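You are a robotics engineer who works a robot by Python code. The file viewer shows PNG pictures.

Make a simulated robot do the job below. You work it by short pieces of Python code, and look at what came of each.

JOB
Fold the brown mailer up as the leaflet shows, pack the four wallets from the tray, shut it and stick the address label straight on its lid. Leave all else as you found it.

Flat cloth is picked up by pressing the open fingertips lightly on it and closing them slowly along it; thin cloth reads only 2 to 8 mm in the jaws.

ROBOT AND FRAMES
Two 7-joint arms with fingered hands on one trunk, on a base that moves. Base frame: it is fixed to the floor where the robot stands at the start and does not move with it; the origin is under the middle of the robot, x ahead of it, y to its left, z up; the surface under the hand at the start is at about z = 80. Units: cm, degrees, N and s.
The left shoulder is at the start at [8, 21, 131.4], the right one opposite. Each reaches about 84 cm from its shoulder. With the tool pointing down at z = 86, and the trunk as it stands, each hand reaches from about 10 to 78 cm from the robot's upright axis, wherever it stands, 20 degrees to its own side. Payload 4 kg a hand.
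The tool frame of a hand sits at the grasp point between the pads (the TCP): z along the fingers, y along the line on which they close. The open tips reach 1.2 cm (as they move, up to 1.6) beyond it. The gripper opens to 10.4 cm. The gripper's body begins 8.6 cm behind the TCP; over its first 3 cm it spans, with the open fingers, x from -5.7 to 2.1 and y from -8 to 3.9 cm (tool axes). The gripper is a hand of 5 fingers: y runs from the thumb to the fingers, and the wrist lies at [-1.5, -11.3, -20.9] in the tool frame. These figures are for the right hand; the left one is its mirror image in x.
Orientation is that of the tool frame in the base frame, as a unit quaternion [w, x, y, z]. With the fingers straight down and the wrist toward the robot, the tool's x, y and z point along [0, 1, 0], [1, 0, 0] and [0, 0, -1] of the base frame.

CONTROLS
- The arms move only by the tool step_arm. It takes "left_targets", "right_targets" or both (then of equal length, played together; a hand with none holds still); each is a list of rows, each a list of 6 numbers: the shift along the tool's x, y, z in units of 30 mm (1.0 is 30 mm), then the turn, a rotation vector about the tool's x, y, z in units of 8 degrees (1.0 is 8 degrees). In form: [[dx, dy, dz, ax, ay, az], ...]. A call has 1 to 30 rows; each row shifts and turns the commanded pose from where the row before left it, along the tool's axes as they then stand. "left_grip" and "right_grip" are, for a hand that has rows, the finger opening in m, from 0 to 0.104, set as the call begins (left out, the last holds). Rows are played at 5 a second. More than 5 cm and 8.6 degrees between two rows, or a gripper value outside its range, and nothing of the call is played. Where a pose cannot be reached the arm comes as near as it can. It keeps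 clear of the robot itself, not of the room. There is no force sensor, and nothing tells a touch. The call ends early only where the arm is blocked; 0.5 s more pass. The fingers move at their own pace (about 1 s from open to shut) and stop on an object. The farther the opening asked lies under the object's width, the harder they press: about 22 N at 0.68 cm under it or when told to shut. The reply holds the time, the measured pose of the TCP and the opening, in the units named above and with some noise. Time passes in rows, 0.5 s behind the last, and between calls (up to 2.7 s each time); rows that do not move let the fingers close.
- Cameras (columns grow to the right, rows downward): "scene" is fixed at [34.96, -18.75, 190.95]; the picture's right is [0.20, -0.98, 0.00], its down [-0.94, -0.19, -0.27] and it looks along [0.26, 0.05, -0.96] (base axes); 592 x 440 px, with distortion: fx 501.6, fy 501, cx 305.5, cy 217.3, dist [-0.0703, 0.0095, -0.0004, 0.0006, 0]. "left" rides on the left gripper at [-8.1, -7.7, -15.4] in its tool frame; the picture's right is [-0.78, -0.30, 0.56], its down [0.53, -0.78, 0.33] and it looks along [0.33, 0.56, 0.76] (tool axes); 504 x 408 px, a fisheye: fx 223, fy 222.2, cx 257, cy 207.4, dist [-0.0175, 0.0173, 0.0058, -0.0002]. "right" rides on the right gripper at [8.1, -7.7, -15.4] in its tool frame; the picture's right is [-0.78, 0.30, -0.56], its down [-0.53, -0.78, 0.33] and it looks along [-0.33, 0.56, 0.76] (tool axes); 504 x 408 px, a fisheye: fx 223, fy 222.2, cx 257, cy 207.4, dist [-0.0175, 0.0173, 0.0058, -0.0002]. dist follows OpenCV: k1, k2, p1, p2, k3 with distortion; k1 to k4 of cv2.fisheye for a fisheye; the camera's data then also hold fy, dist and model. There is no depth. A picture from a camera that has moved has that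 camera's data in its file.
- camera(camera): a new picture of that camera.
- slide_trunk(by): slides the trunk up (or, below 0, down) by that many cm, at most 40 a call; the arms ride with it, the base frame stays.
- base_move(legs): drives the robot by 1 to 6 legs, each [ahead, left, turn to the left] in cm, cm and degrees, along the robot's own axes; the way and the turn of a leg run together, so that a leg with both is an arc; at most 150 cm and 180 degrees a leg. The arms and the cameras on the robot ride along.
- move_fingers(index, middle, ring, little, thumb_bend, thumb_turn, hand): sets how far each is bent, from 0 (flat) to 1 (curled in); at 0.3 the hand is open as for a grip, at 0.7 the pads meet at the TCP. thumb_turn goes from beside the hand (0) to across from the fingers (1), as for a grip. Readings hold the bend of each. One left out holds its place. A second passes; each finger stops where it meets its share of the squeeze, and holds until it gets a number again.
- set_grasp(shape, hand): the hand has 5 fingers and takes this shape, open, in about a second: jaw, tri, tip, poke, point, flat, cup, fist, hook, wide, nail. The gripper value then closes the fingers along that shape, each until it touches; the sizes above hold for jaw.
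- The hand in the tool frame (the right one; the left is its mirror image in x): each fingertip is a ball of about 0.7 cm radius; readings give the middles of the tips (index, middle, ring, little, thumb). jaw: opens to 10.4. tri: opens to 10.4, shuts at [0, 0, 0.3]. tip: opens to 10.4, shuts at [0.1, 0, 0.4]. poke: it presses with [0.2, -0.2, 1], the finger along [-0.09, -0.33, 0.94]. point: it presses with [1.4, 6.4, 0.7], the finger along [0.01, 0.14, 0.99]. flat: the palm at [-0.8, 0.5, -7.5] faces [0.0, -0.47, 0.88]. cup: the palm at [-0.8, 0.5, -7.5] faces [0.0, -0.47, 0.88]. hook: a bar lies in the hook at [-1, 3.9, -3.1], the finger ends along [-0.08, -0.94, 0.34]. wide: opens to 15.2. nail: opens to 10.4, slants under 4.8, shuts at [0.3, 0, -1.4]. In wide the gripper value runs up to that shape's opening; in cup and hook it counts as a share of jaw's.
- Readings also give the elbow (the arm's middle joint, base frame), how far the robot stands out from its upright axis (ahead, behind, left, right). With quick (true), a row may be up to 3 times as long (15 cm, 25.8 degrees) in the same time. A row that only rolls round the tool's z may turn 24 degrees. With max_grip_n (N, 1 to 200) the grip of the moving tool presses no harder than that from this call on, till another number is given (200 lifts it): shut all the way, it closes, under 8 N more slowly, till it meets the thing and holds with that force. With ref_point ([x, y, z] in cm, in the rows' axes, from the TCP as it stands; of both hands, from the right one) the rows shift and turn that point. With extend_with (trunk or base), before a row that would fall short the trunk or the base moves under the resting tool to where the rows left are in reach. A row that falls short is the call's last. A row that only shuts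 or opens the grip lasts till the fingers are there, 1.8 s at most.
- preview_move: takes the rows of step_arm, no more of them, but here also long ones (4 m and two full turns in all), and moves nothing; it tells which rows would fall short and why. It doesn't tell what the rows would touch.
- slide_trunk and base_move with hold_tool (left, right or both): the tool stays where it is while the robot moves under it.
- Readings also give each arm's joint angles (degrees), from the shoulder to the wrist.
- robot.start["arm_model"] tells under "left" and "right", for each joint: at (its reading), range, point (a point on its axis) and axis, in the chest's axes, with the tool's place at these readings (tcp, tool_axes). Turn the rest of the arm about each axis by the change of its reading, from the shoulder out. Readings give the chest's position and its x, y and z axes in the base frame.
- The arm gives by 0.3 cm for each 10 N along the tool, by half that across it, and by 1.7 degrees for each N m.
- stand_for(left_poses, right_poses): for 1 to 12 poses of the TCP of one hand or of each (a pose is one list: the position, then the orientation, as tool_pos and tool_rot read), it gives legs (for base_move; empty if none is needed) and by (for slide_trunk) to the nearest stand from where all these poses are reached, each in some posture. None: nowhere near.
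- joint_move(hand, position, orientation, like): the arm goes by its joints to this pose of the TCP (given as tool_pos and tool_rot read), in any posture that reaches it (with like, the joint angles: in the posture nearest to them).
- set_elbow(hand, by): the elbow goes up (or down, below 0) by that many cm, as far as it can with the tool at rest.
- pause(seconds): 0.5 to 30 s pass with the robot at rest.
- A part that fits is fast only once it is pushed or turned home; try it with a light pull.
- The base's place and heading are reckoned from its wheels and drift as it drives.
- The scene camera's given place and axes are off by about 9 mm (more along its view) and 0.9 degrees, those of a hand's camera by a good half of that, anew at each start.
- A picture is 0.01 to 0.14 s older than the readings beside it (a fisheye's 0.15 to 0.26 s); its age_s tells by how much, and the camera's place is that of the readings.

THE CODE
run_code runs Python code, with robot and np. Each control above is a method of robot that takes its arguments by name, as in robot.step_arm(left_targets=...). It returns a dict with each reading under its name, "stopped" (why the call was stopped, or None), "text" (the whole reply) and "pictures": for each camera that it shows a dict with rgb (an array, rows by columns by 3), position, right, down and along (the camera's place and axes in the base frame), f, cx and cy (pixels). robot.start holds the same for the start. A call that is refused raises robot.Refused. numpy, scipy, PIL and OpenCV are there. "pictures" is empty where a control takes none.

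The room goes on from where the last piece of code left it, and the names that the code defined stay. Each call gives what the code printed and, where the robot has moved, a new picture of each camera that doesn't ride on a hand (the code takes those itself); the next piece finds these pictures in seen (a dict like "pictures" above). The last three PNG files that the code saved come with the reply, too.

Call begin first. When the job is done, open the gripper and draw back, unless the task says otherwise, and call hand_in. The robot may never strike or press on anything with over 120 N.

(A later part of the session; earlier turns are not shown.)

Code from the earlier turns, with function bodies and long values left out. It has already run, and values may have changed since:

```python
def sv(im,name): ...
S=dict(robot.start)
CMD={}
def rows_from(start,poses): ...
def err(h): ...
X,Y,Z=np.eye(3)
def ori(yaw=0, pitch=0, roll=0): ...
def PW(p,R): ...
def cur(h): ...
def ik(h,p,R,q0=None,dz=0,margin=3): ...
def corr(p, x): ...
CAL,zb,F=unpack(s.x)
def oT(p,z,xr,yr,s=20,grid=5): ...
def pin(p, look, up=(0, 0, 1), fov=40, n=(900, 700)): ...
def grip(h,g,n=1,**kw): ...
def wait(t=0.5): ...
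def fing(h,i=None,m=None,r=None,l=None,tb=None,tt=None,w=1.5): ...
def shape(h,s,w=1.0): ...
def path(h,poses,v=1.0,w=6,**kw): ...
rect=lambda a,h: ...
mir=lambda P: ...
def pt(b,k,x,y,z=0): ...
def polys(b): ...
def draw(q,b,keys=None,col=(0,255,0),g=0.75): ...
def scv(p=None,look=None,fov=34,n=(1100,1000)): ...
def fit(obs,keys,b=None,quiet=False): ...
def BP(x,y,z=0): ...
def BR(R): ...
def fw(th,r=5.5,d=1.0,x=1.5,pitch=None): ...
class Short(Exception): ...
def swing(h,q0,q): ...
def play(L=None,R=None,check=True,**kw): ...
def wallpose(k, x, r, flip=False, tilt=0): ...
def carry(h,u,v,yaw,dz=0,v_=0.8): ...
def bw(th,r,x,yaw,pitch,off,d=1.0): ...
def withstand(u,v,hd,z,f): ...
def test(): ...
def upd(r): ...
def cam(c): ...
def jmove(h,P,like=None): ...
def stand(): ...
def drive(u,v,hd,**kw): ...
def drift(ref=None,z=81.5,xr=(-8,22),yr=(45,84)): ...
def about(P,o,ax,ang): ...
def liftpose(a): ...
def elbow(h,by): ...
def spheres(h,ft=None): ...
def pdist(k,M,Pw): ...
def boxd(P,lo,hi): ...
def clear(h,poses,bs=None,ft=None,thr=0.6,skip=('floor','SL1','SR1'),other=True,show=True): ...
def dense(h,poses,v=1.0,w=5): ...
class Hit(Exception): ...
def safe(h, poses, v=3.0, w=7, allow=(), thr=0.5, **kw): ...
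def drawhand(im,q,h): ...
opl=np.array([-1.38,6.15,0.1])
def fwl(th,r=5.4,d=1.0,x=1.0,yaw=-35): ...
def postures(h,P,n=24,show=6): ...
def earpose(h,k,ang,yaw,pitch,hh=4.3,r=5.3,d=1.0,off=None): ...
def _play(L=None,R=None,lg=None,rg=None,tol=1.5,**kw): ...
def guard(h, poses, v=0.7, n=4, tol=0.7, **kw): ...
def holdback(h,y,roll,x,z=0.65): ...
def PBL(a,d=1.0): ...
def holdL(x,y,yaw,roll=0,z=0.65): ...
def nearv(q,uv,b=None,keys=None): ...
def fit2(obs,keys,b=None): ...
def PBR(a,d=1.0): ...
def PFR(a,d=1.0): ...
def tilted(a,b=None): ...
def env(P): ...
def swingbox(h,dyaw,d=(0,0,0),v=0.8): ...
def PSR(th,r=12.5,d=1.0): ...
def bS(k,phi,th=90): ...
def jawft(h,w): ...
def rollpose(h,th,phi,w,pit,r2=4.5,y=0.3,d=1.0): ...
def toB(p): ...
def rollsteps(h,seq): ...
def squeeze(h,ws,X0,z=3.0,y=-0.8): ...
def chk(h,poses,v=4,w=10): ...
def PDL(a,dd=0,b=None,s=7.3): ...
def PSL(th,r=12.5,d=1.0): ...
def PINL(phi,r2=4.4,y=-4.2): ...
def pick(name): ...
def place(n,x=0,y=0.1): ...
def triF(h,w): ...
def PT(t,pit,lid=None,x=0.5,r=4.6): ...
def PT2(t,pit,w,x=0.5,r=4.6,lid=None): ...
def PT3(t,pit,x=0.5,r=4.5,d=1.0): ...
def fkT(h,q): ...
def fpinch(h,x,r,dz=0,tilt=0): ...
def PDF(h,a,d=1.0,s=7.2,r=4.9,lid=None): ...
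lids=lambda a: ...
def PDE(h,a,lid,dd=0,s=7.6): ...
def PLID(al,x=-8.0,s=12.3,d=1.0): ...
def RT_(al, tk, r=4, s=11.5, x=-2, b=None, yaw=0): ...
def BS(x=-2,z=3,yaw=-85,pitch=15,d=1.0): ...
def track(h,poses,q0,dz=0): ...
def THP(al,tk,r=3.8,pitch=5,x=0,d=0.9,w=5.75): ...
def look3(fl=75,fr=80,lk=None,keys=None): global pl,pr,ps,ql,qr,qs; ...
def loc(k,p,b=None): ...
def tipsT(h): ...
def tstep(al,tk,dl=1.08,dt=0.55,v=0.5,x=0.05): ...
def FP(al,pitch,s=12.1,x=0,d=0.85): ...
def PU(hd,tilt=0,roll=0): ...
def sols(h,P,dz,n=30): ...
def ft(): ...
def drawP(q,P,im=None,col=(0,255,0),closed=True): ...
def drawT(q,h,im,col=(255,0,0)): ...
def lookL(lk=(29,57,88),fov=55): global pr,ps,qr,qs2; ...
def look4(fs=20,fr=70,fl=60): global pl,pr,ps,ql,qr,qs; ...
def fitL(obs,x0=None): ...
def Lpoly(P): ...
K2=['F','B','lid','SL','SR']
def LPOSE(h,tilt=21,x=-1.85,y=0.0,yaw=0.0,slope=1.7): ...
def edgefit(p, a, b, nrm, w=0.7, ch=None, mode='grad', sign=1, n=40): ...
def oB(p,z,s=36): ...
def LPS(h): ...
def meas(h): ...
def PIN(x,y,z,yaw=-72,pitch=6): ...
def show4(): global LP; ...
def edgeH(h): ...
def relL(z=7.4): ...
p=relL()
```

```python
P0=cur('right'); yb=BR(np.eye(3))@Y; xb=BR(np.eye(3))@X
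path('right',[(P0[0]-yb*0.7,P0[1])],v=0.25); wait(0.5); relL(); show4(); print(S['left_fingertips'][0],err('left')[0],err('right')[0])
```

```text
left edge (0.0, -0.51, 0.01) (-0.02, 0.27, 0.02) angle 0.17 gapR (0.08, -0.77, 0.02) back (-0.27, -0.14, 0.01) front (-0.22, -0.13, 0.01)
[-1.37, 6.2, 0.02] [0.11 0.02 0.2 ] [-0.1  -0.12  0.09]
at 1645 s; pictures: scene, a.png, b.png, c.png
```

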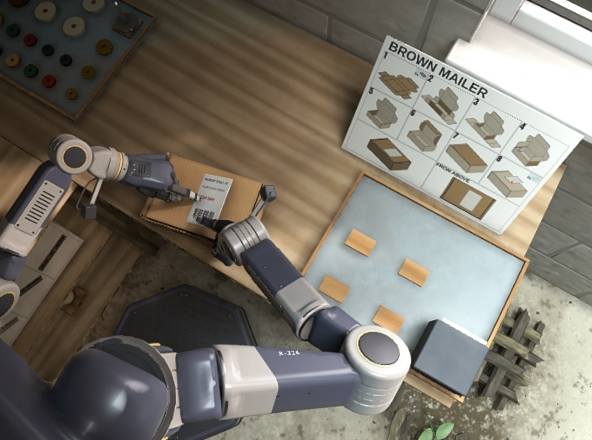

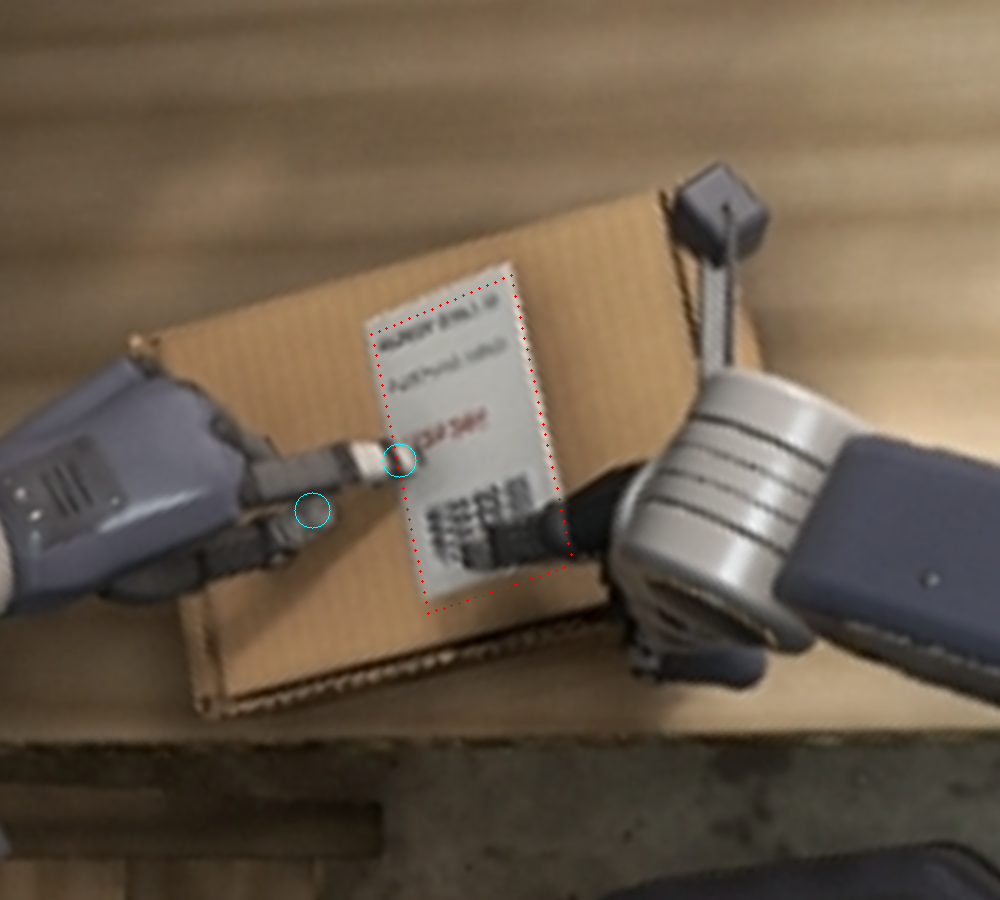

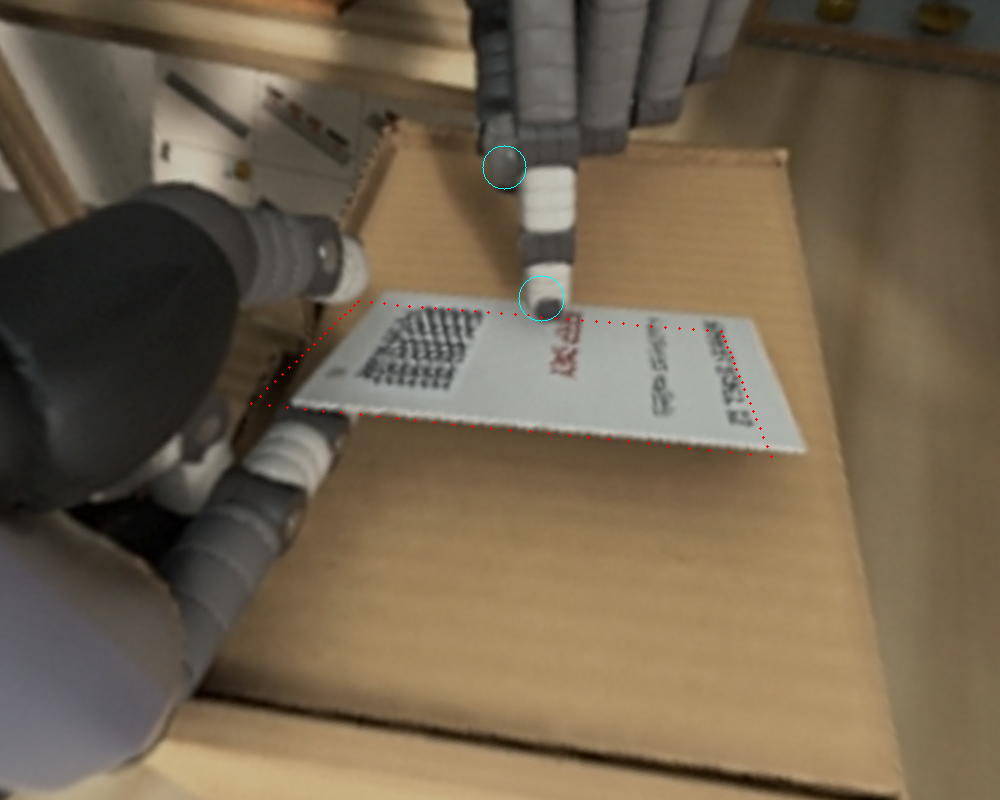

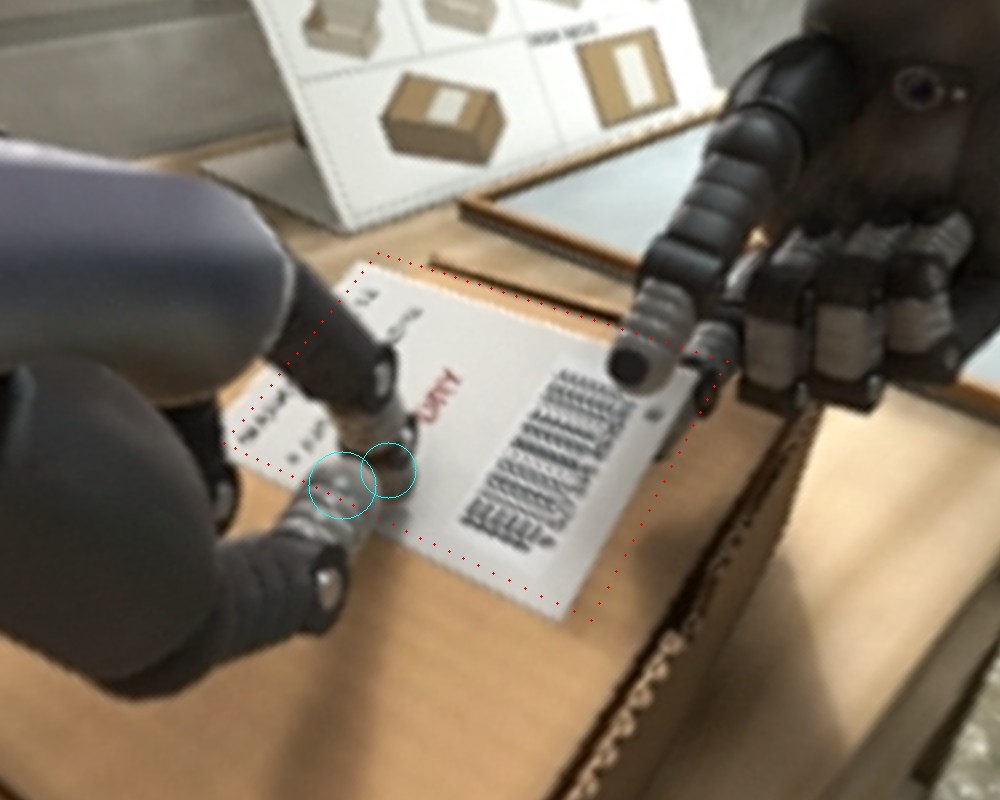

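```python
Lp=[PW(*PIN(-1.25,-0.6,z)) for z in np.interp(np.arange(10),[0,2,6,9],[7.98,7.98,7.8,7.8])]
Rr=[PW(P0[0]-yb*(0.7+0.22*(i+1)),P0[1]) for i in range(10)]
play(L=Lp,R=Rr); wait(0.7); p=relL(); show4(); print(S['left_fingertips'][0],err('left')[0],err('right')[0]); sv(oB(p,7.4),'a.png')
```

```text
left edge (-0.02, -0.36, 0.01) (-0.1, 0.77, 0.02) angle 0.67 gapR (0.16, -5.96, 0.08) back (-0.27, -0.14, 0.01) front (-0.24, -0.39, 0.07)
[-1.38, 6.29, -0.02] [-0.02 -0.1  -0.07] [-0.19 -0.07 -0.08]
at 1649 s; pictures: scene, b.png, c.png, a.png
```

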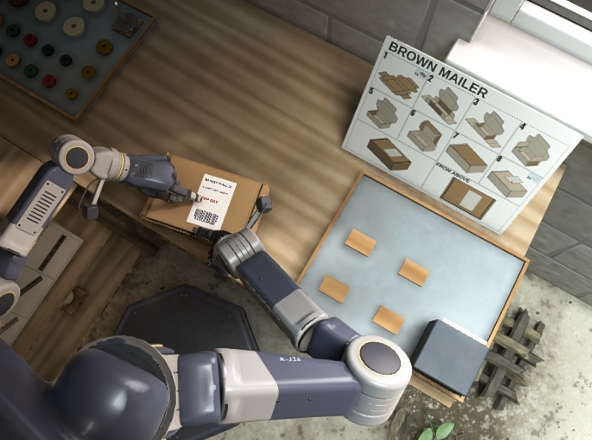

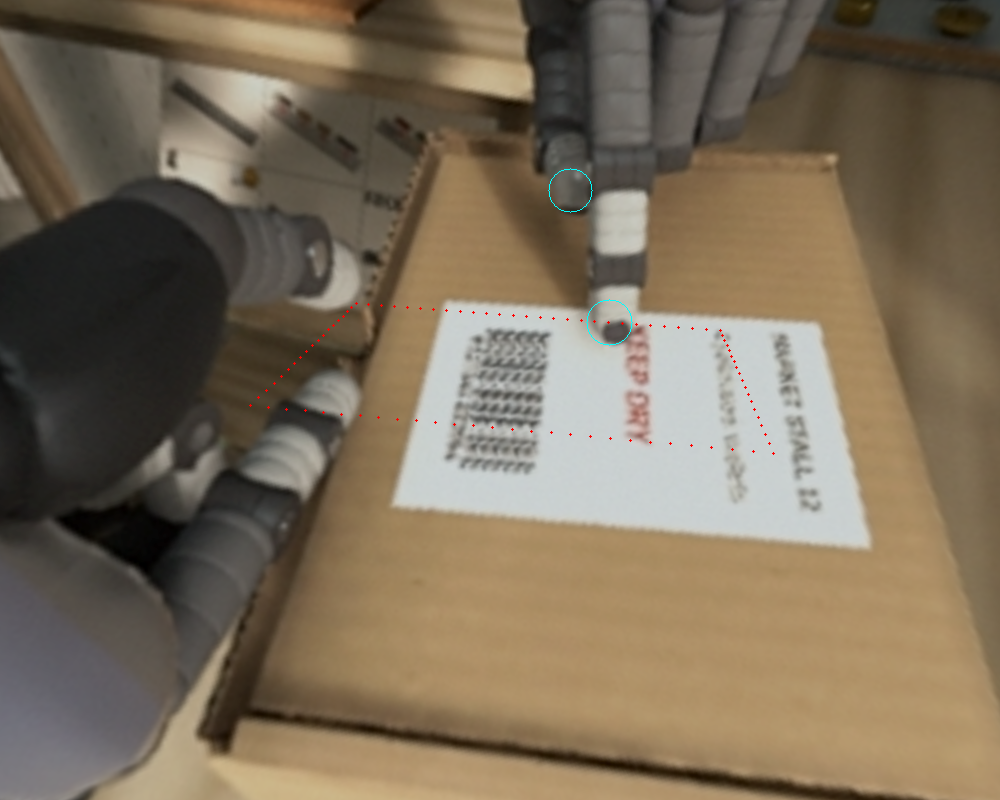

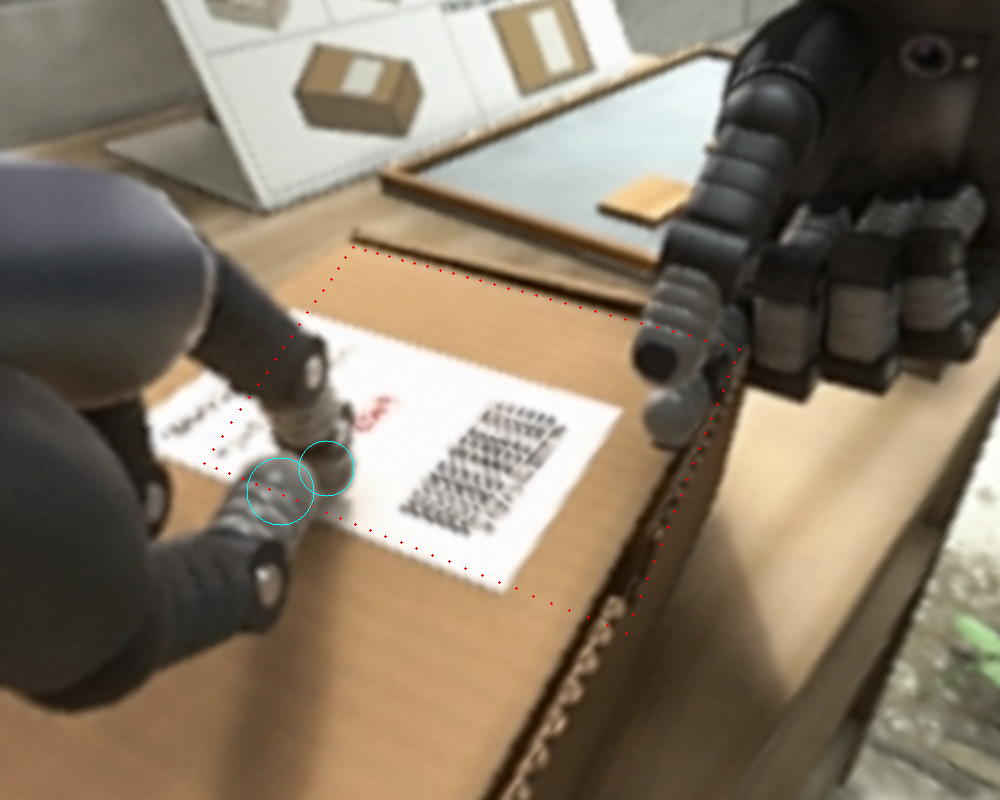

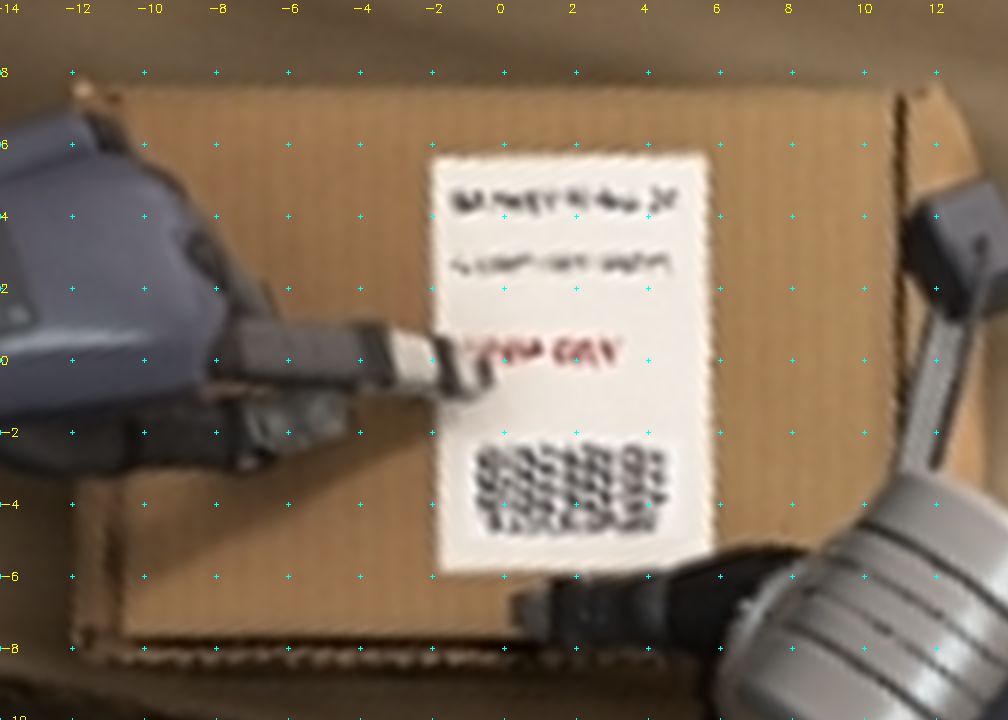

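```python
p,R=cur('right'); path('right',[(p+[0,0,2]-yb*0.5,R),(p+xb*9+[0,0,4]-yb*1.5,R)],v=1.0)
def lidfront():
    p=cam('right'); return edgefit(p,(-9,-7.3,7.15),(-3,-7.3,7.15),(0,0,1),w=0.9,ch=0,sign=-1)
def pressAt(x,y,zs,hold=1.0,up=9.0):
    path('left',[PIN(x,y,up)],v=0.8)
    for z in zs:
        path('left',[PIN(x,y,z)],v=0.15); wait(0.5); e=err('left'); print((x,y),z,'tip z %.2f'%toB(tipsT('left')[0])[2],S['left_fingertips'][0],S['left_bend'][0],e[0],e[1])
    wait(hold)
def liftL(up=9.0):
    t=toB(cur('left')[0]+cur('left')[1]@opl); path('left',[PIN(t[0],t[1],up)],v=0.4)
liftL(); pressAt(1.9,0,(8.1,7.85,7.65,7.45))
look3(lk=BP(0,-2,7),fl=75,fr=70,keys=K2)
```

```text
(1.9, 0) 8.1 tip z 8.28 [-1.34, 6.37, 0.0] 0.29 [ 0.13 -0.02  0.05] [-0.   0.3  0.2]
(1.9, 0) 7.85 tip z 8.07 [-1.34, 6.37, 0.0] 0.29 [ 0.04 -0.01  0.09] [-0.   0.3  0.2]
(1.9, 0) 7.65 tip z 7.98 [-1.43, 6.31, -0.05] 0.28 [0.24 0.07 0.11] [-0.5  0.2  0.2]
(1.9, 0) 7.45 tip z 7.97 [-1.37, 6.42, -0.08] 0.28 [ 0.08 -0.    0.24] [-0.6  0.2  0.1]
at 1661 s; pictures: scene, a.png, b.png, c.png
```

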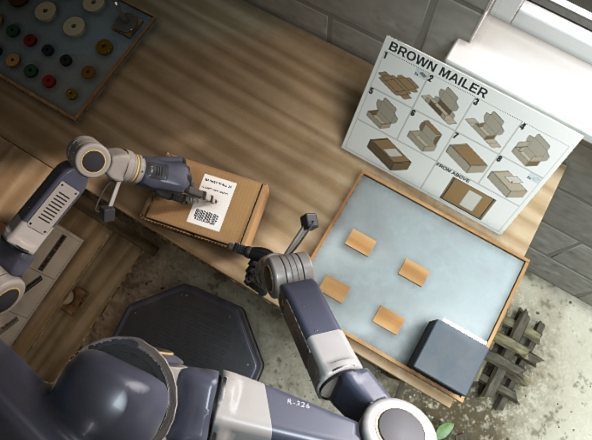

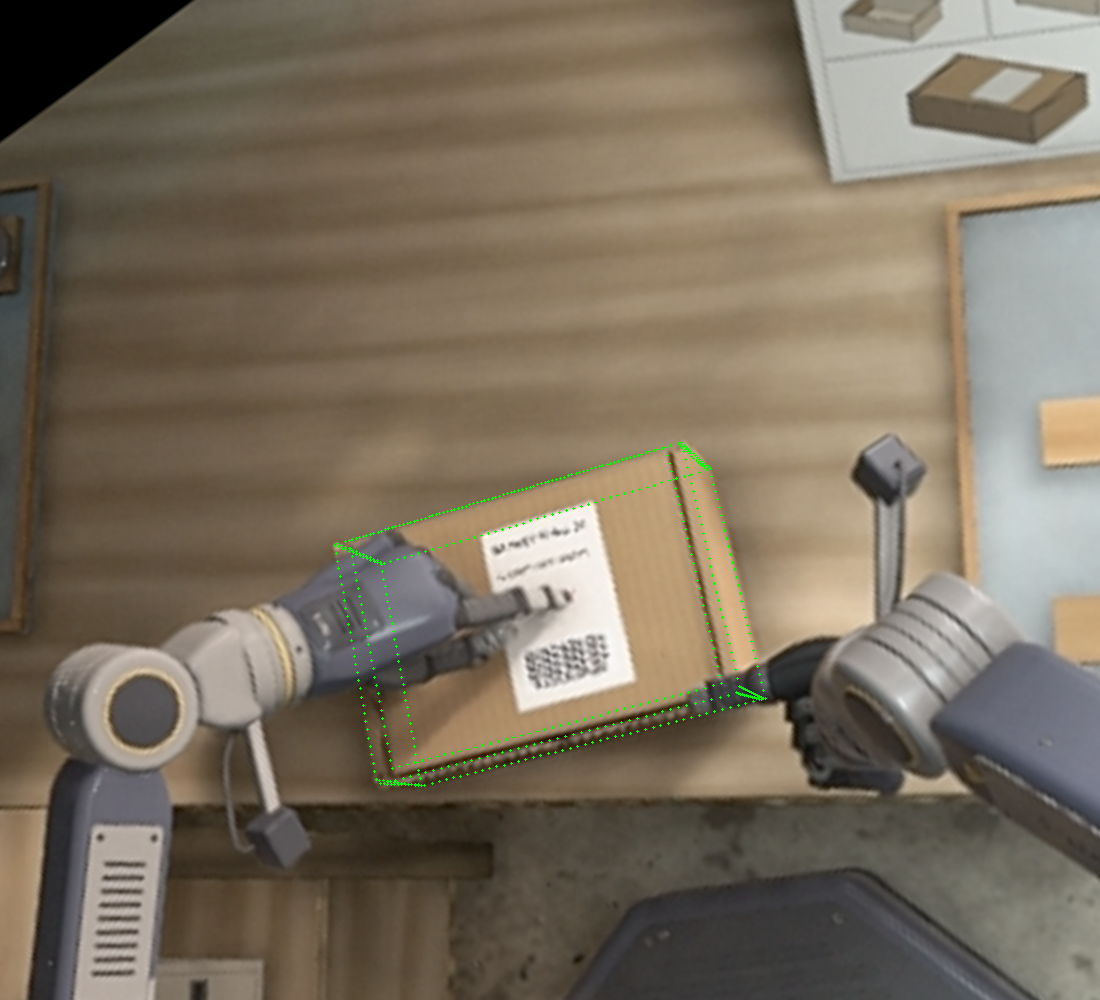

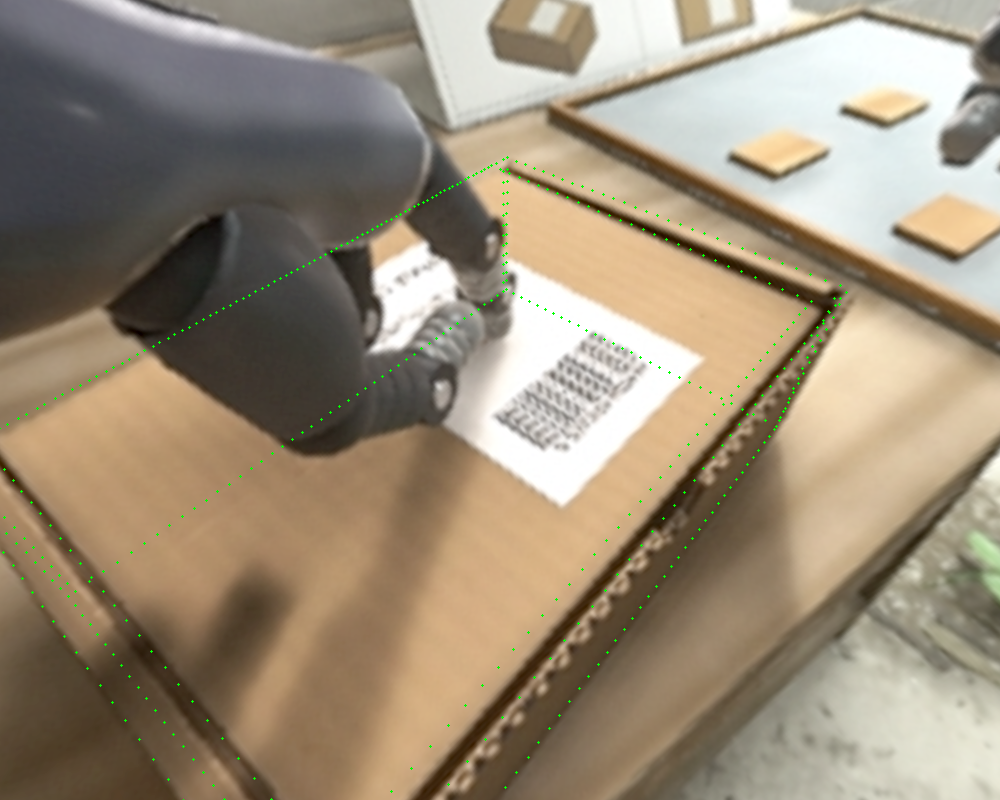

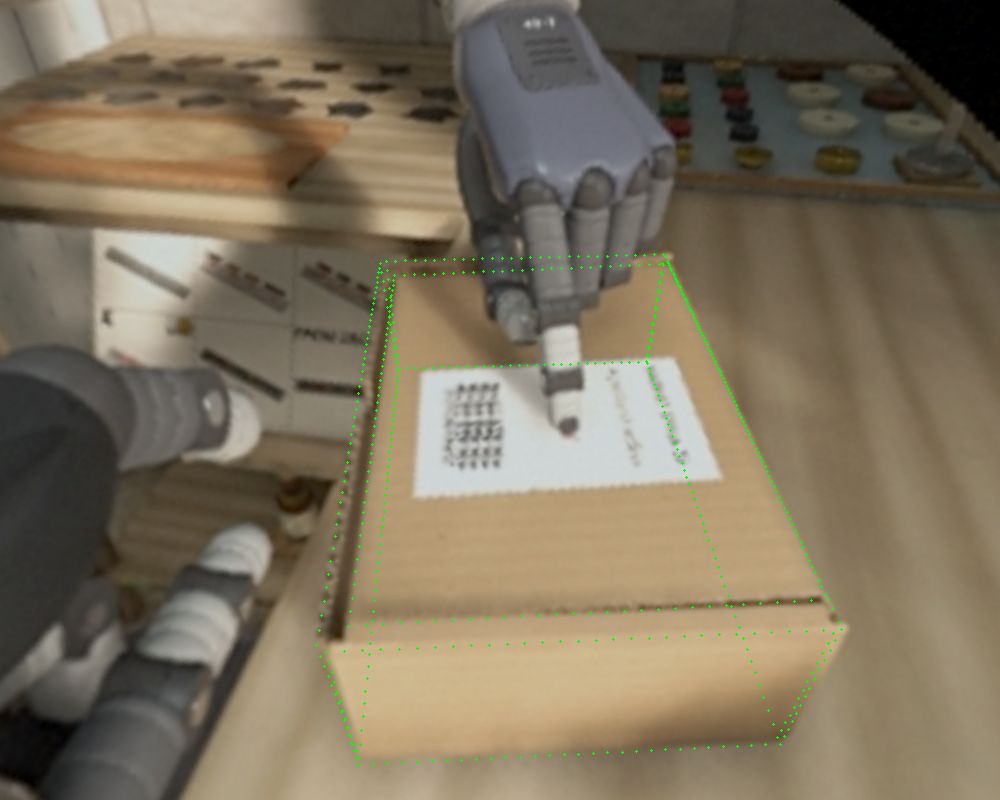

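```python
path('left',[PIN(1.9,0,7.3)],v=0.1); wait(1.5); print(err('left'))
for x,y in ((1.9,3.0),(-0.8,4.6),(4.6,4.6),(4.6,0),(4.6,-4.7),(1.9,-3.0),(-0.8,-4.7),(-0.8,0),(1.9,0)):
    liftL(8.9); zs=7.97+0.04*y; pressAt(x,y,(zs+0.1,zs-0.6),hold=1.0,up=8.9)
liftL(11); wait(1); p=cam('scene'); sv(oB(p,7.3),'a.png')
```

```text
(array([ 0.21, -0.05,  0.34]), array([-0.9,  0.1,  0.1]))
(1.9, 3.0) 8.19 tip z 8.21 [-1.33, 6.28, 0.06] 0.28 [ 0.14 -0.16 -0.04] [-0.   0.3  0.1]
(1.9, 3.0) 7.49 tip z 7.81 [-1.41, 6.36, 0.03] 0.28 [ 0.15 -0.04  0.14] [-0.7  0.3 -0.1]
(-0.8, 4.6) 8.254 tip z 8.46 [-1.28, 6.36, -0.01] 0.29 [0.24 0.09 0.07] [-0.   0.3  0.1]
(-0.8, 4.6) 7.554 tip z 7.98 [-1.44, 6.41, 0.04] 0.28 [0.05 0.1  0.27] [-0.6  0.2  0.3]
(4.6, 4.6) 8.254 tip z 8.21 [-1.45, 6.27, -0.02] 0.28 [ 0.04 -0.19 -0.18] [-0.   0.3  0.2]
(4.6, 4.6) 7.554 tip z 7.93 [-1.43, 6.29, -0.12] 0.29 [ 0.09 -0.22  0.05] [-0.8  0.2  0.2]
(4.6, 0) 8.07 tip z 7.96 [-1.45, 6.19, 0.0] 0.29 [ 0.05 -0.06 -0.22] [-0.   0.3  0.1]
(4.6, 0) 7.37 tip z 7.83 [-1.35, 6.37, -0.09] 0.29 [ 0.12 -0.23  0.15] [-0.8  0.2  0.2]
(4.6, -4.7) 7.882 tip z 8.03 [-1.39, 6.33, -0.01] 0.29 [0.15 0.02 0.  ] [-0.1  0.4  0.1]
(4.6, -4.7) 7.182 tip z 7.78 [-1.39, 6.36, -0.06] 0.28 [ 0.19 -0.19  0.32] [-0.8  0.3  0.2]
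(1.9, -3.0) 7.949999999999999 tip z 8.15 [-1.42, 6.15, -0.02] 0.29 [ 0.16 -0.15  0.07] [-0.1 -0.1  0.2]
(1.9, -3.0) 7.25 tip z 7.64 [-1.46, 6.27, 0.01] 0.29 [ 0.13 -0.35  0.18] [-0.9 -0.2  0.1]
(-0.8, -4.7) 7.882 tip z 8.10 [-1.46, 6.27, 0.01] 0.29 [ 0.18 -0.    0.1 ] [-0.1 -0.1  0.1]
(-0.8, -4.7) 7.182 tip z 7.75 [-1.38, 6.3, -0.03] 0.29 [ 0.03 -0.34  0.35] [-0.7 -0.   0.2]
(-0.8, 0) 8.07 tip z 8.13 [-1.43, 6.17, 0.03] 0.29 [ 0.11 -0.24 -0.02] [ 0.  0. -0.]
(-0.8, 0) 7.37 tip z 7.74 [-1.39, 6.27, 0.05] 0.28 [ 0.14 -0.3   0.23] [-0.7 -0.  -0. ]
(1.9, 0) 8.07 tip z 8.08 [-1.39, 6.23, 0.02] 0.29 [ 0.06 -0.23 -0.08] [0.  0.  0.1]
(1.9, 0) 7.37 tip z 7.70 [-1.4, 6.32, 0.07] 0.28 [ 0.11 -0.3   0.19] [-0.8 -0.1  0.1]
at 1734 s; pictures: scene, a.png
```

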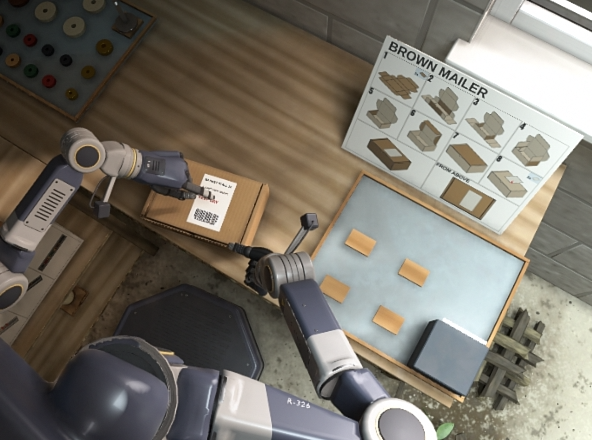

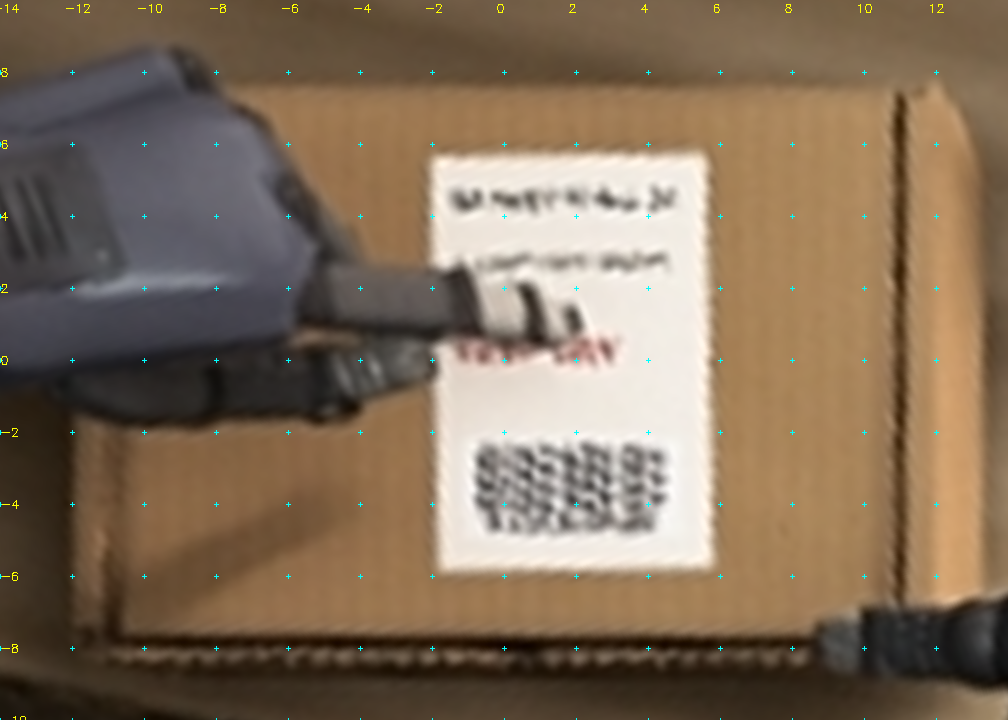

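```python
def rel2():
    p=cam('scene'); z=7.3
    r=edgefit(p,(5.8,-5,z-0.2),(5.8,5,z+0.2),(1,0,0),ch=2,sign=-1,w=0.9); g=edgefit(p,(10.95,-5,7.2),(10.95,6.5,7.5),(1,0,0),w=0.8,mode='min'); b=edgefit(p,(-4,7.8,7.5),(10,7.8,7.5),(0,1,0),w=0.7,ch=0,sign=-1); t=edgefit(p,(-1,5.7,7.45),(5,5.7,7.45),(0,1,0),w=0.8,ch=2,sign=-1)
    print('label right',r,'gap',g,'rel x %.2f'%(r[0]-g[0]),'top',t,'back',b,'rel y %.2f'%(t[0]-b[0])); return p
rel2(); path('left',[PIN(1.5,0,8.3)],v=0.6); path('left',[PIN(1.5,0,7.6)],v=0.12); wait(0.5); print(err('left'),toB(tipsT('left')[0]).round(2)); rel2()
path('left',[PIN(2.3,0,7.6)],v=0.1); wait(0.5); print(err('left'),toB(tipsT('left')[0]).round(2),S['left_fingertips'][0]); rel2()
liftL(10); p=rel2(); sv(oB(p,7.3),'a.png')
```

```text
label right (-0.11, 0.51, 0.02) gap (0.05, -0.29, 0.01) rel x -0.16 top (-0.04, 0.46, 0.02) back (-0.28, -0.25, 0.02) rel y 0.24
(array([ 0.09, -0.39, -0.01]), array([-0.2,  0. ,  0.1])) [2.12 0.23 7.86]
label right (-0.11, 0.49, 0.02) gap (0.06, -0.29, 0.01) rel x -0.17 top (-0.04, 0.42, 0.02) back (-0.28, -0.23, 0.02) rel y 0.24
(array([ 0.01, -0.3 , -0.04]), array([-0.2,  0.1,  0.1])) [2.78 0.07 7.75] [-1.42, 6.35, -0.04]
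label right (-0.1, 0.42, 0.01) gap (0.06, -0.31, 0.01) rel x -0.16 top (-0.03, 0.39, 0.02) back (-0.28, -0.2, 0.02) rel y 0.25
label right (-0.11, 0.47, 0.01) gap (0.06, -0.29, 0.01) rel x -0.17 top (-0.04, 0.42, 0.02) back (-0.28, -0.24, 0.02) rel y 0.24
at 1741 s; pictures: scene, a.png
```

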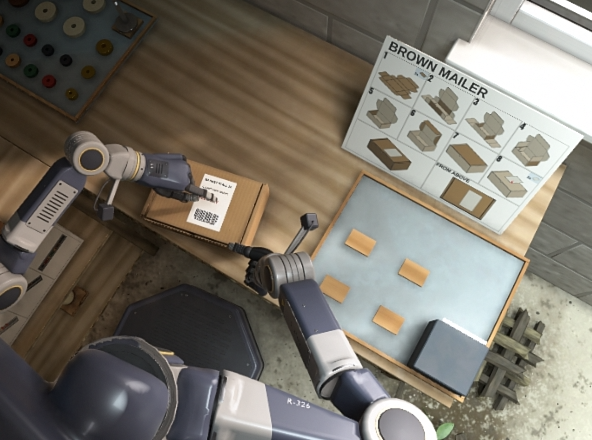

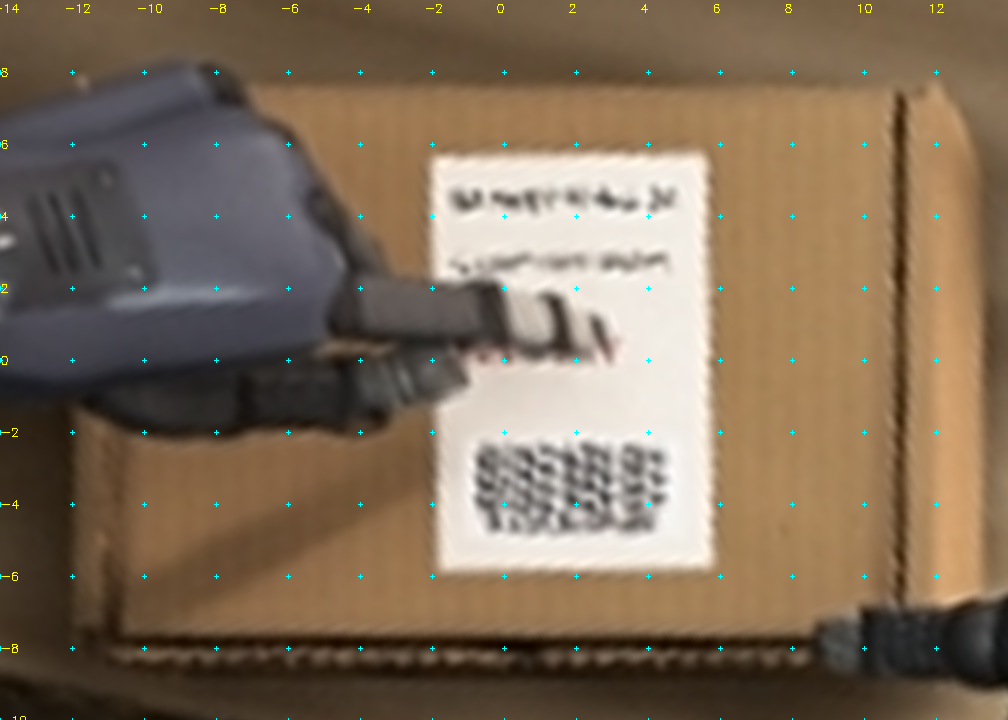

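```python
path('left',[PIN(-0.3,-1,8.4)],v=0.6); path('left',[PIN(-0.3,-1,7.05)],v=0.12); wait(2); print(err('left'),toB(tipsT('left')[0]).round(2)); rel2()
path('left',[PIN(-0.3,-0.1,7.05)],v=0.1); wait(0.5); print(err('left'),toB(tipsT('left')[0]).round(2),S['left_fingertips'][0]); p=rel2(); sv(oB(p,7.3),'a.png')
```

```text
(array([ 0.12, -0.38,  0.57]), array([-1.4, -0.2,  0.2])) [ 0.15 -0.77  7.85]
label right (-0.1, 0.43, 0.01) gap (0.06, -0.33, 0.01) rel x -0.16 top (-0.03, 0.5, 0.02) back (-0.28, -0.26, 0.02) rel y 0.25
(array([-0.1 , -0.56,  0.54]), array([-1.6, -0. , -0.5])) [ 0.26 -0.08  7.91] [-1.28, 6.21, -0.04]
label right (-0.1, 0.44, 0.01) gap (0.06, -0.34, 0.01) rel x -0.16 top (0.06, 0.61, 0.02) back (-0.19, -0.22, 0.02) rel y 0.25
at 1750 s; pictures: scene, a.png
```

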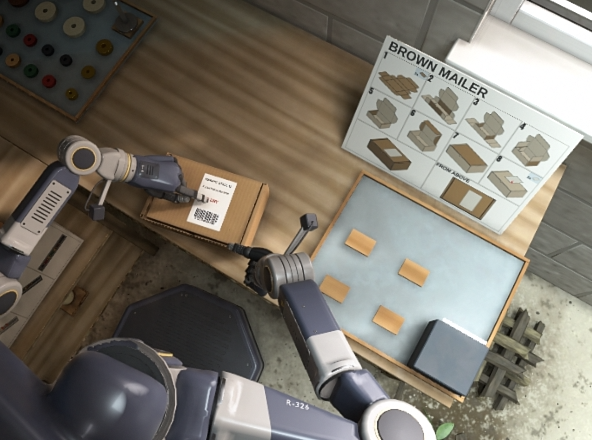

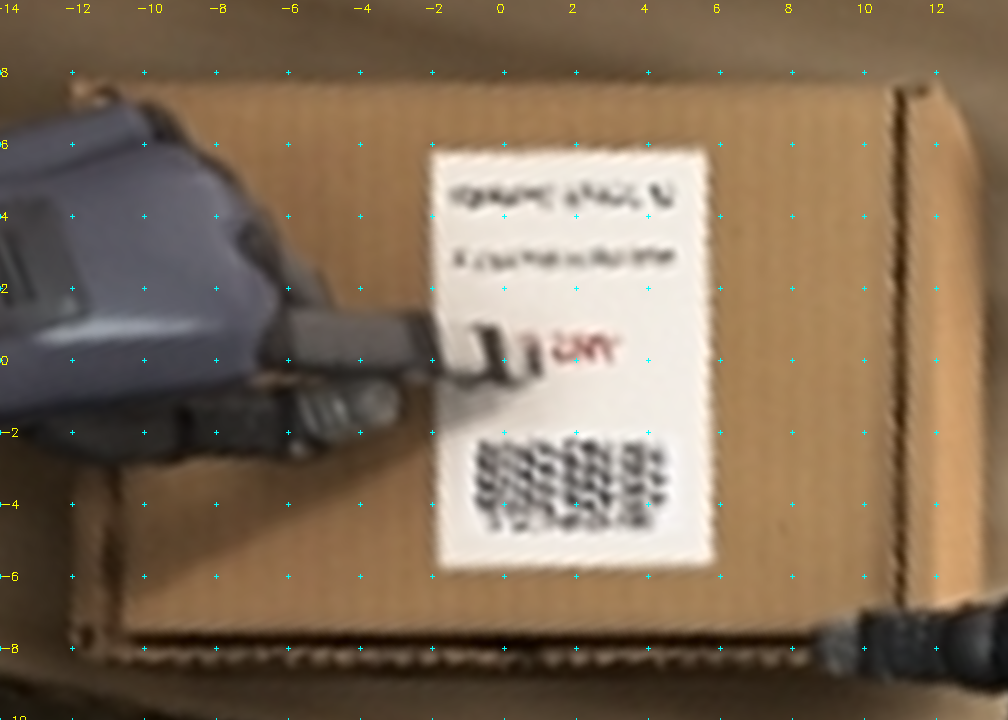

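```python
path('left',[PIN(-0.3,-0.7,7.3)],v=0.15); path('left',[PIN(-0.3,-0.7,10)],v=0.4); safe('left',[PIN(-5,0,16),(np.array([-50,56,105.]),ori(-45,20))],v=1.5)
p,R=cur('right'); safe('right',[(p+[6,4,12],R)],v=1.5); print(S['right_joint angles'],cur('right')[0])
p0=corr(robot.start['pictures']['scene'],CAL['scene']); ps=cam('scene')
a=oT(p0,82,(-12,46),(40,90),s=16); b=oT(ps,82,(-12,46),(40,90),s=16); sv(np.hstack([a,b]),'a.png')
qa=np.array(S['right_joint angles'],float)
for tp,R in (((5,60,112),ori(0,25)),((12,58,112),ori(-15,30))):
    tgt=(np.array(tp,float),R); q2,e_,_=ik('right',*tgt,q0=[32,3,15,100,30,-70,-30]); print(q2.round(0),e_); swing('right',qa,q2)
```

```text
[84.7, 95.6, -109.6, 112.6, -69.2, 58.0, -66.6] [ -9.27734292  53.01650985 105.39248389]
[ 35.  12.  16. 127.  35. -87. -29.] 0.00042548357295313263
[ -9.  52. 105.] [  0.  61. 120.] [ 21.  29. 136.] [  4.  51. 125.]
[-22.  60. 120.] [ -5.  63. 128.] [ 21.  32. 130.] [ -1.  52. 129.]
[-25.  63. 138.] [ -6.  64. 134.] [ 19.  35. 124.] [ -4.  52. 133.]
[-17.  64. 151.] [ -4.  63. 137.] [ 15.  37. 118.] [ -4.  51. 136.]
[ -5.  66. 154.] [ -2.  61. 136.] [ 11.  37. 113.] [ -3.  50. 137.]
[  6.  68. 148.] [ -1.  59. 133.] [  6.  37. 109.] [ -0.  48. 136.]
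[ 11.  69. 136.] [ -1.  56. 129.] [  1.  35. 106.] [  3.  47. 134.]
[ 10.  66. 123.] [ -2.  52. 125.] [ -3.  32. 104.] [  5.  44. 130.]
[  5.  60. 112.] [ -3.  47. 123.] [ -7.  28. 102.] [  7.  41. 126.]
[ 38.   7.  20. 128.  33. -76. -27.] 0.00028709518080938847
[ -9.  52. 105.] [  0.  61. 120.] [ 21.  29. 136.] [  4.  51. 125.]
[-22.  60. 120.] [ -5.  63. 128.] [ 21.  32. 129.] [ -1.  52. 129.]
[-24.  62. 138.] [ -6.  63. 135.] [ 19.  34. 123.] [ -3.  52. 133.]
[-16.  63. 151.] [ -3.  62. 137.] [ 15.  36. 117.] [ -3.  51. 136.]
[ -3.  64. 155.] [ -0.  61. 136.] [ 11.  36. 112.] [ -1.  49. 137.]
[  9.  66. 149.] [  1.  59. 133.] [  6.  36. 108.] [  2.  47. 135.]
[ 15.  66. 137.] [  2.  56. 128.] [  1.  34. 105.] [  5.  45. 132.]
[ 16.  64. 123.] [  1.  52. 124.] [ -4.  30. 103.] [  7.  42. 128.]
[ 12.  58. 112.] [  0.  46. 121.] [ -8.  26. 102.] [  8.  38. 124.]
at 1759 s; pictures: scene, a.png
```

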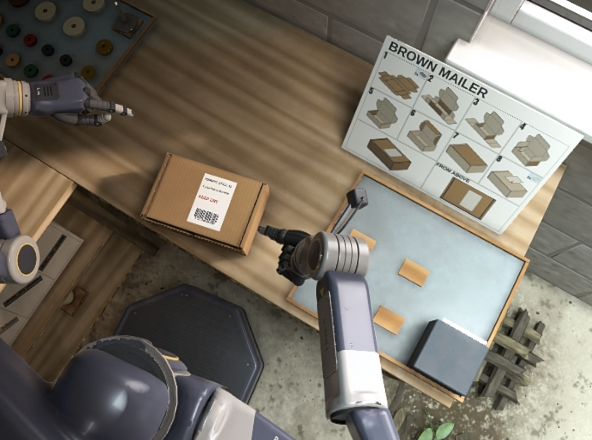

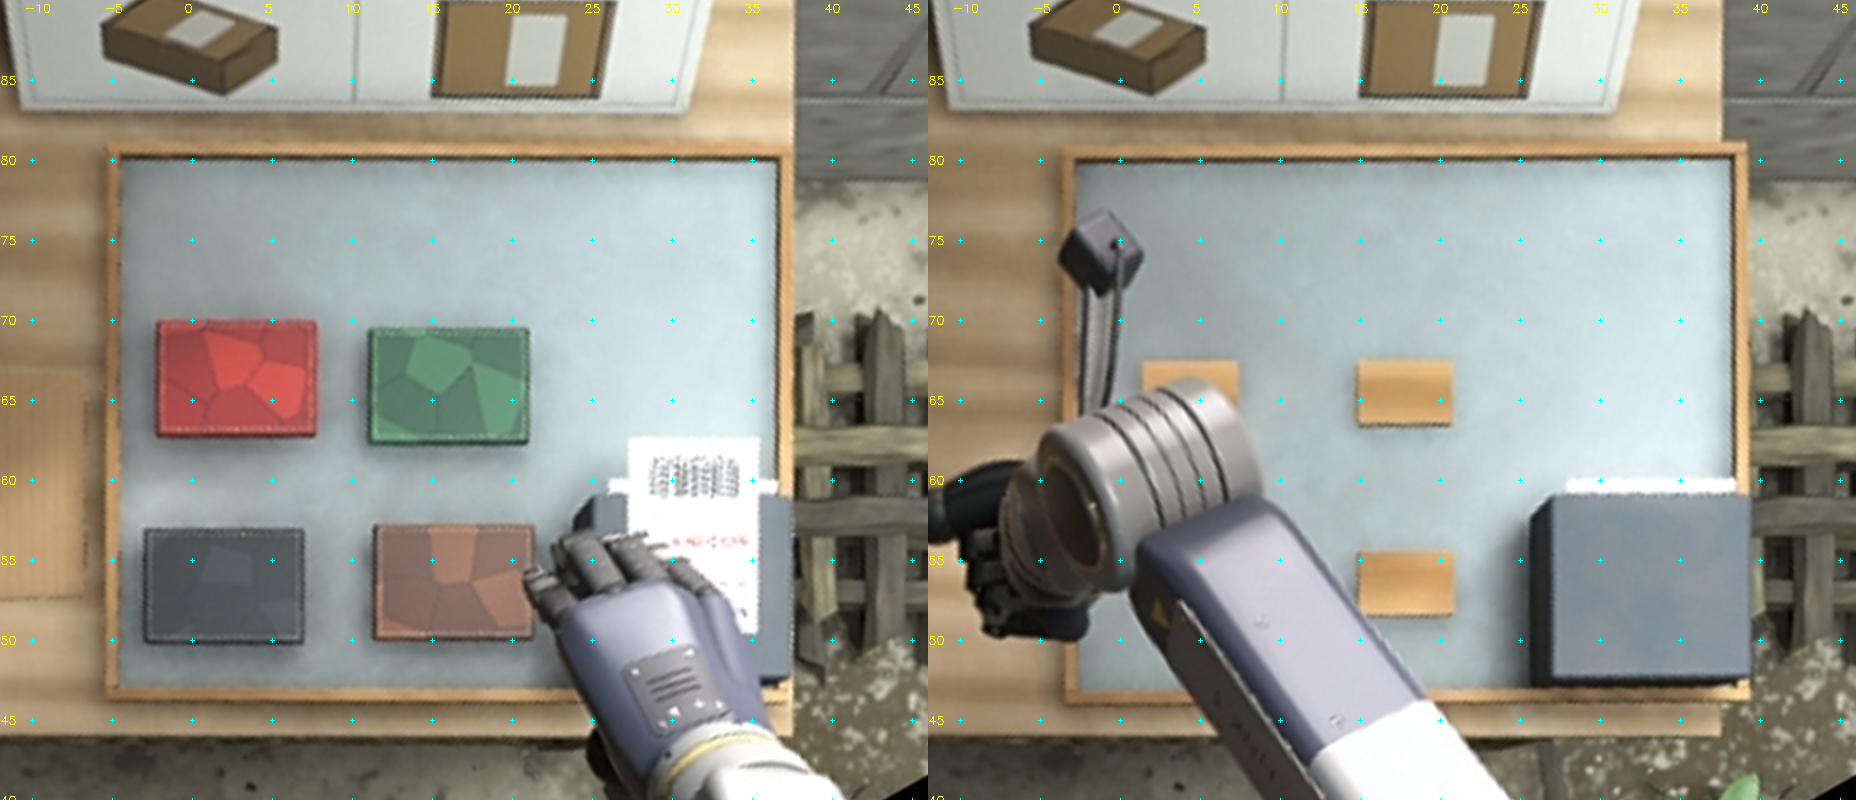

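```python
for way in ([(np.array([0,58,102.]),ori(-80,-35)),(np.array([5,62,100.]),ori(-50,-10)),(np.array([3,62,98.]),ori(-5,10))],
            [(np.array([-5,68,105.]),PU(50,30)),(np.array([5,66,102.]),ori(-110,-30)),(np.array([8,62,100.]),ori(-60,0)),(np.array([3,62,98.]),ori(-5,10))]):
    Q=chk('right',way); print(Q[::4].round(0))
    L=[PW(*p) for p in dense('right',way,4.5,8)]; print(len(L),robot.preview_move(right_targets=rows_from(CMD['right'],L[:30]))['text'][:200])
```

```text
right min [  64.   77. -130.  101. -161.   40. -111.    0.] max [  92.3  105.1 -110.4  112.9  -72.6   63.7  -67.     0. ]
[[  80.   99. -110.  108.  -73.   61.  -67.    0.]
 [  67.  105. -120.  101.  -96.   60.  -71.    0.]
 [  68.  103. -129.  110. -137.   49.  -72.    0.]]
16 every row is in reach
right fingertips at the last pose, as now bent (base frame): [[58.4, -22.9, 97.6], [56.5, -23.3, 103.7], [55.5, -24.7, 104.4], [54.8, -25.6, 104.8], [55.4, -22.1, 97.2]]
right min [  56.   77. -140.   82. -161.   40. -111.    0.] max [  92.3  109.3 -109.3  113.4  -69.    67.9  -26.7    0. ]
[[  82.   96. -109.  109.  -69.   56.  -60.    0.]
 [  71.   98. -112.   96.  -73.   46.  -27.    0.]
 [  61.  103. -120.   82.  -76.   68.  -48.    0.]
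 [  57.  108. -130.   97. -102.   61.  -52.    0.]
 [  60.  108. -139.  111. -140.   53.  -51.    0.]
 [  92.   77. -119.  113. -161.   40. -111.    0.]]
26 every row is in reach
right fingertips at the last pose, as now bent (base frame): [[58.3, -23.0, 97.6], [56.4, -23.3, 103.7], [55.5, -24.7, 104.4], [54.8, -25.6, 104.8], [55.3, -22.1, 97.1]]
at 1759 s; pictures: scene
```

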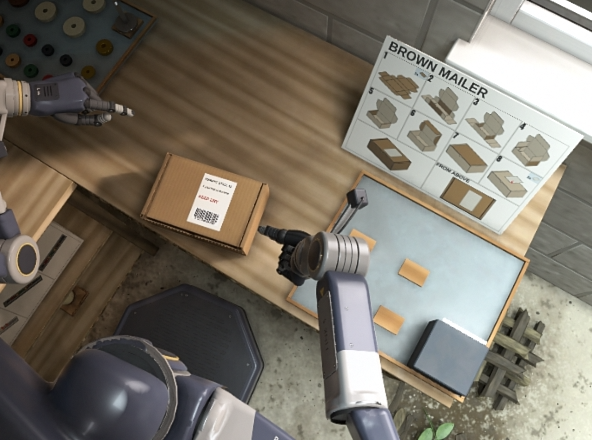

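```python
Rt=ori(-90,-5); way=[(np.array([-4,58,102.]),ori(-88,-35)),(np.array([-3.2,62,92.]),Rt),(np.array([-3.2,62,86.]),Rt)]
Q=chk('right',way+[(np.array([-3.2,62,82.1]),Rt),(np.array([-5,62,82.1]),Rt)]); print(Q[-1].round(0))
shape('right','jaw',0); grip('right',0.03,max_grip_n=12); wait(1)
safe('right',way,v=2,thr=1.5); wait(0.6); print(S['right_joint angles'],err('right'))
pr=cam('right'); ps=cam('scene'); qr=pin(pr,[-3.2,62,83],fov=60,n=(1000,800))
RIM=np.array([[-3.6,55,82],[-3.6,75,82],[-2.75,75,82],[-2.75,55,82]]); sv(drawT(qr,'right',drawP(qr,RIM)),'a.png')
```

```text
right min [  28.   77. -138.   72. -108.   59.  -61.    0.] max [  78.   103.9 -110.7  109.5  -73.4   75.6  -22.5    0. ]
[  28.   77. -137.   72. -108.   70.  -22.    0.]
[37.5, 78.5, -129.8, 80.6, -114.5, 77.5, -24.9] (array([-0.32, -0.41,  0.12]), array([-0. , -0.1, -0. ]))
at 1767 s; pictures: scene, a.png
```

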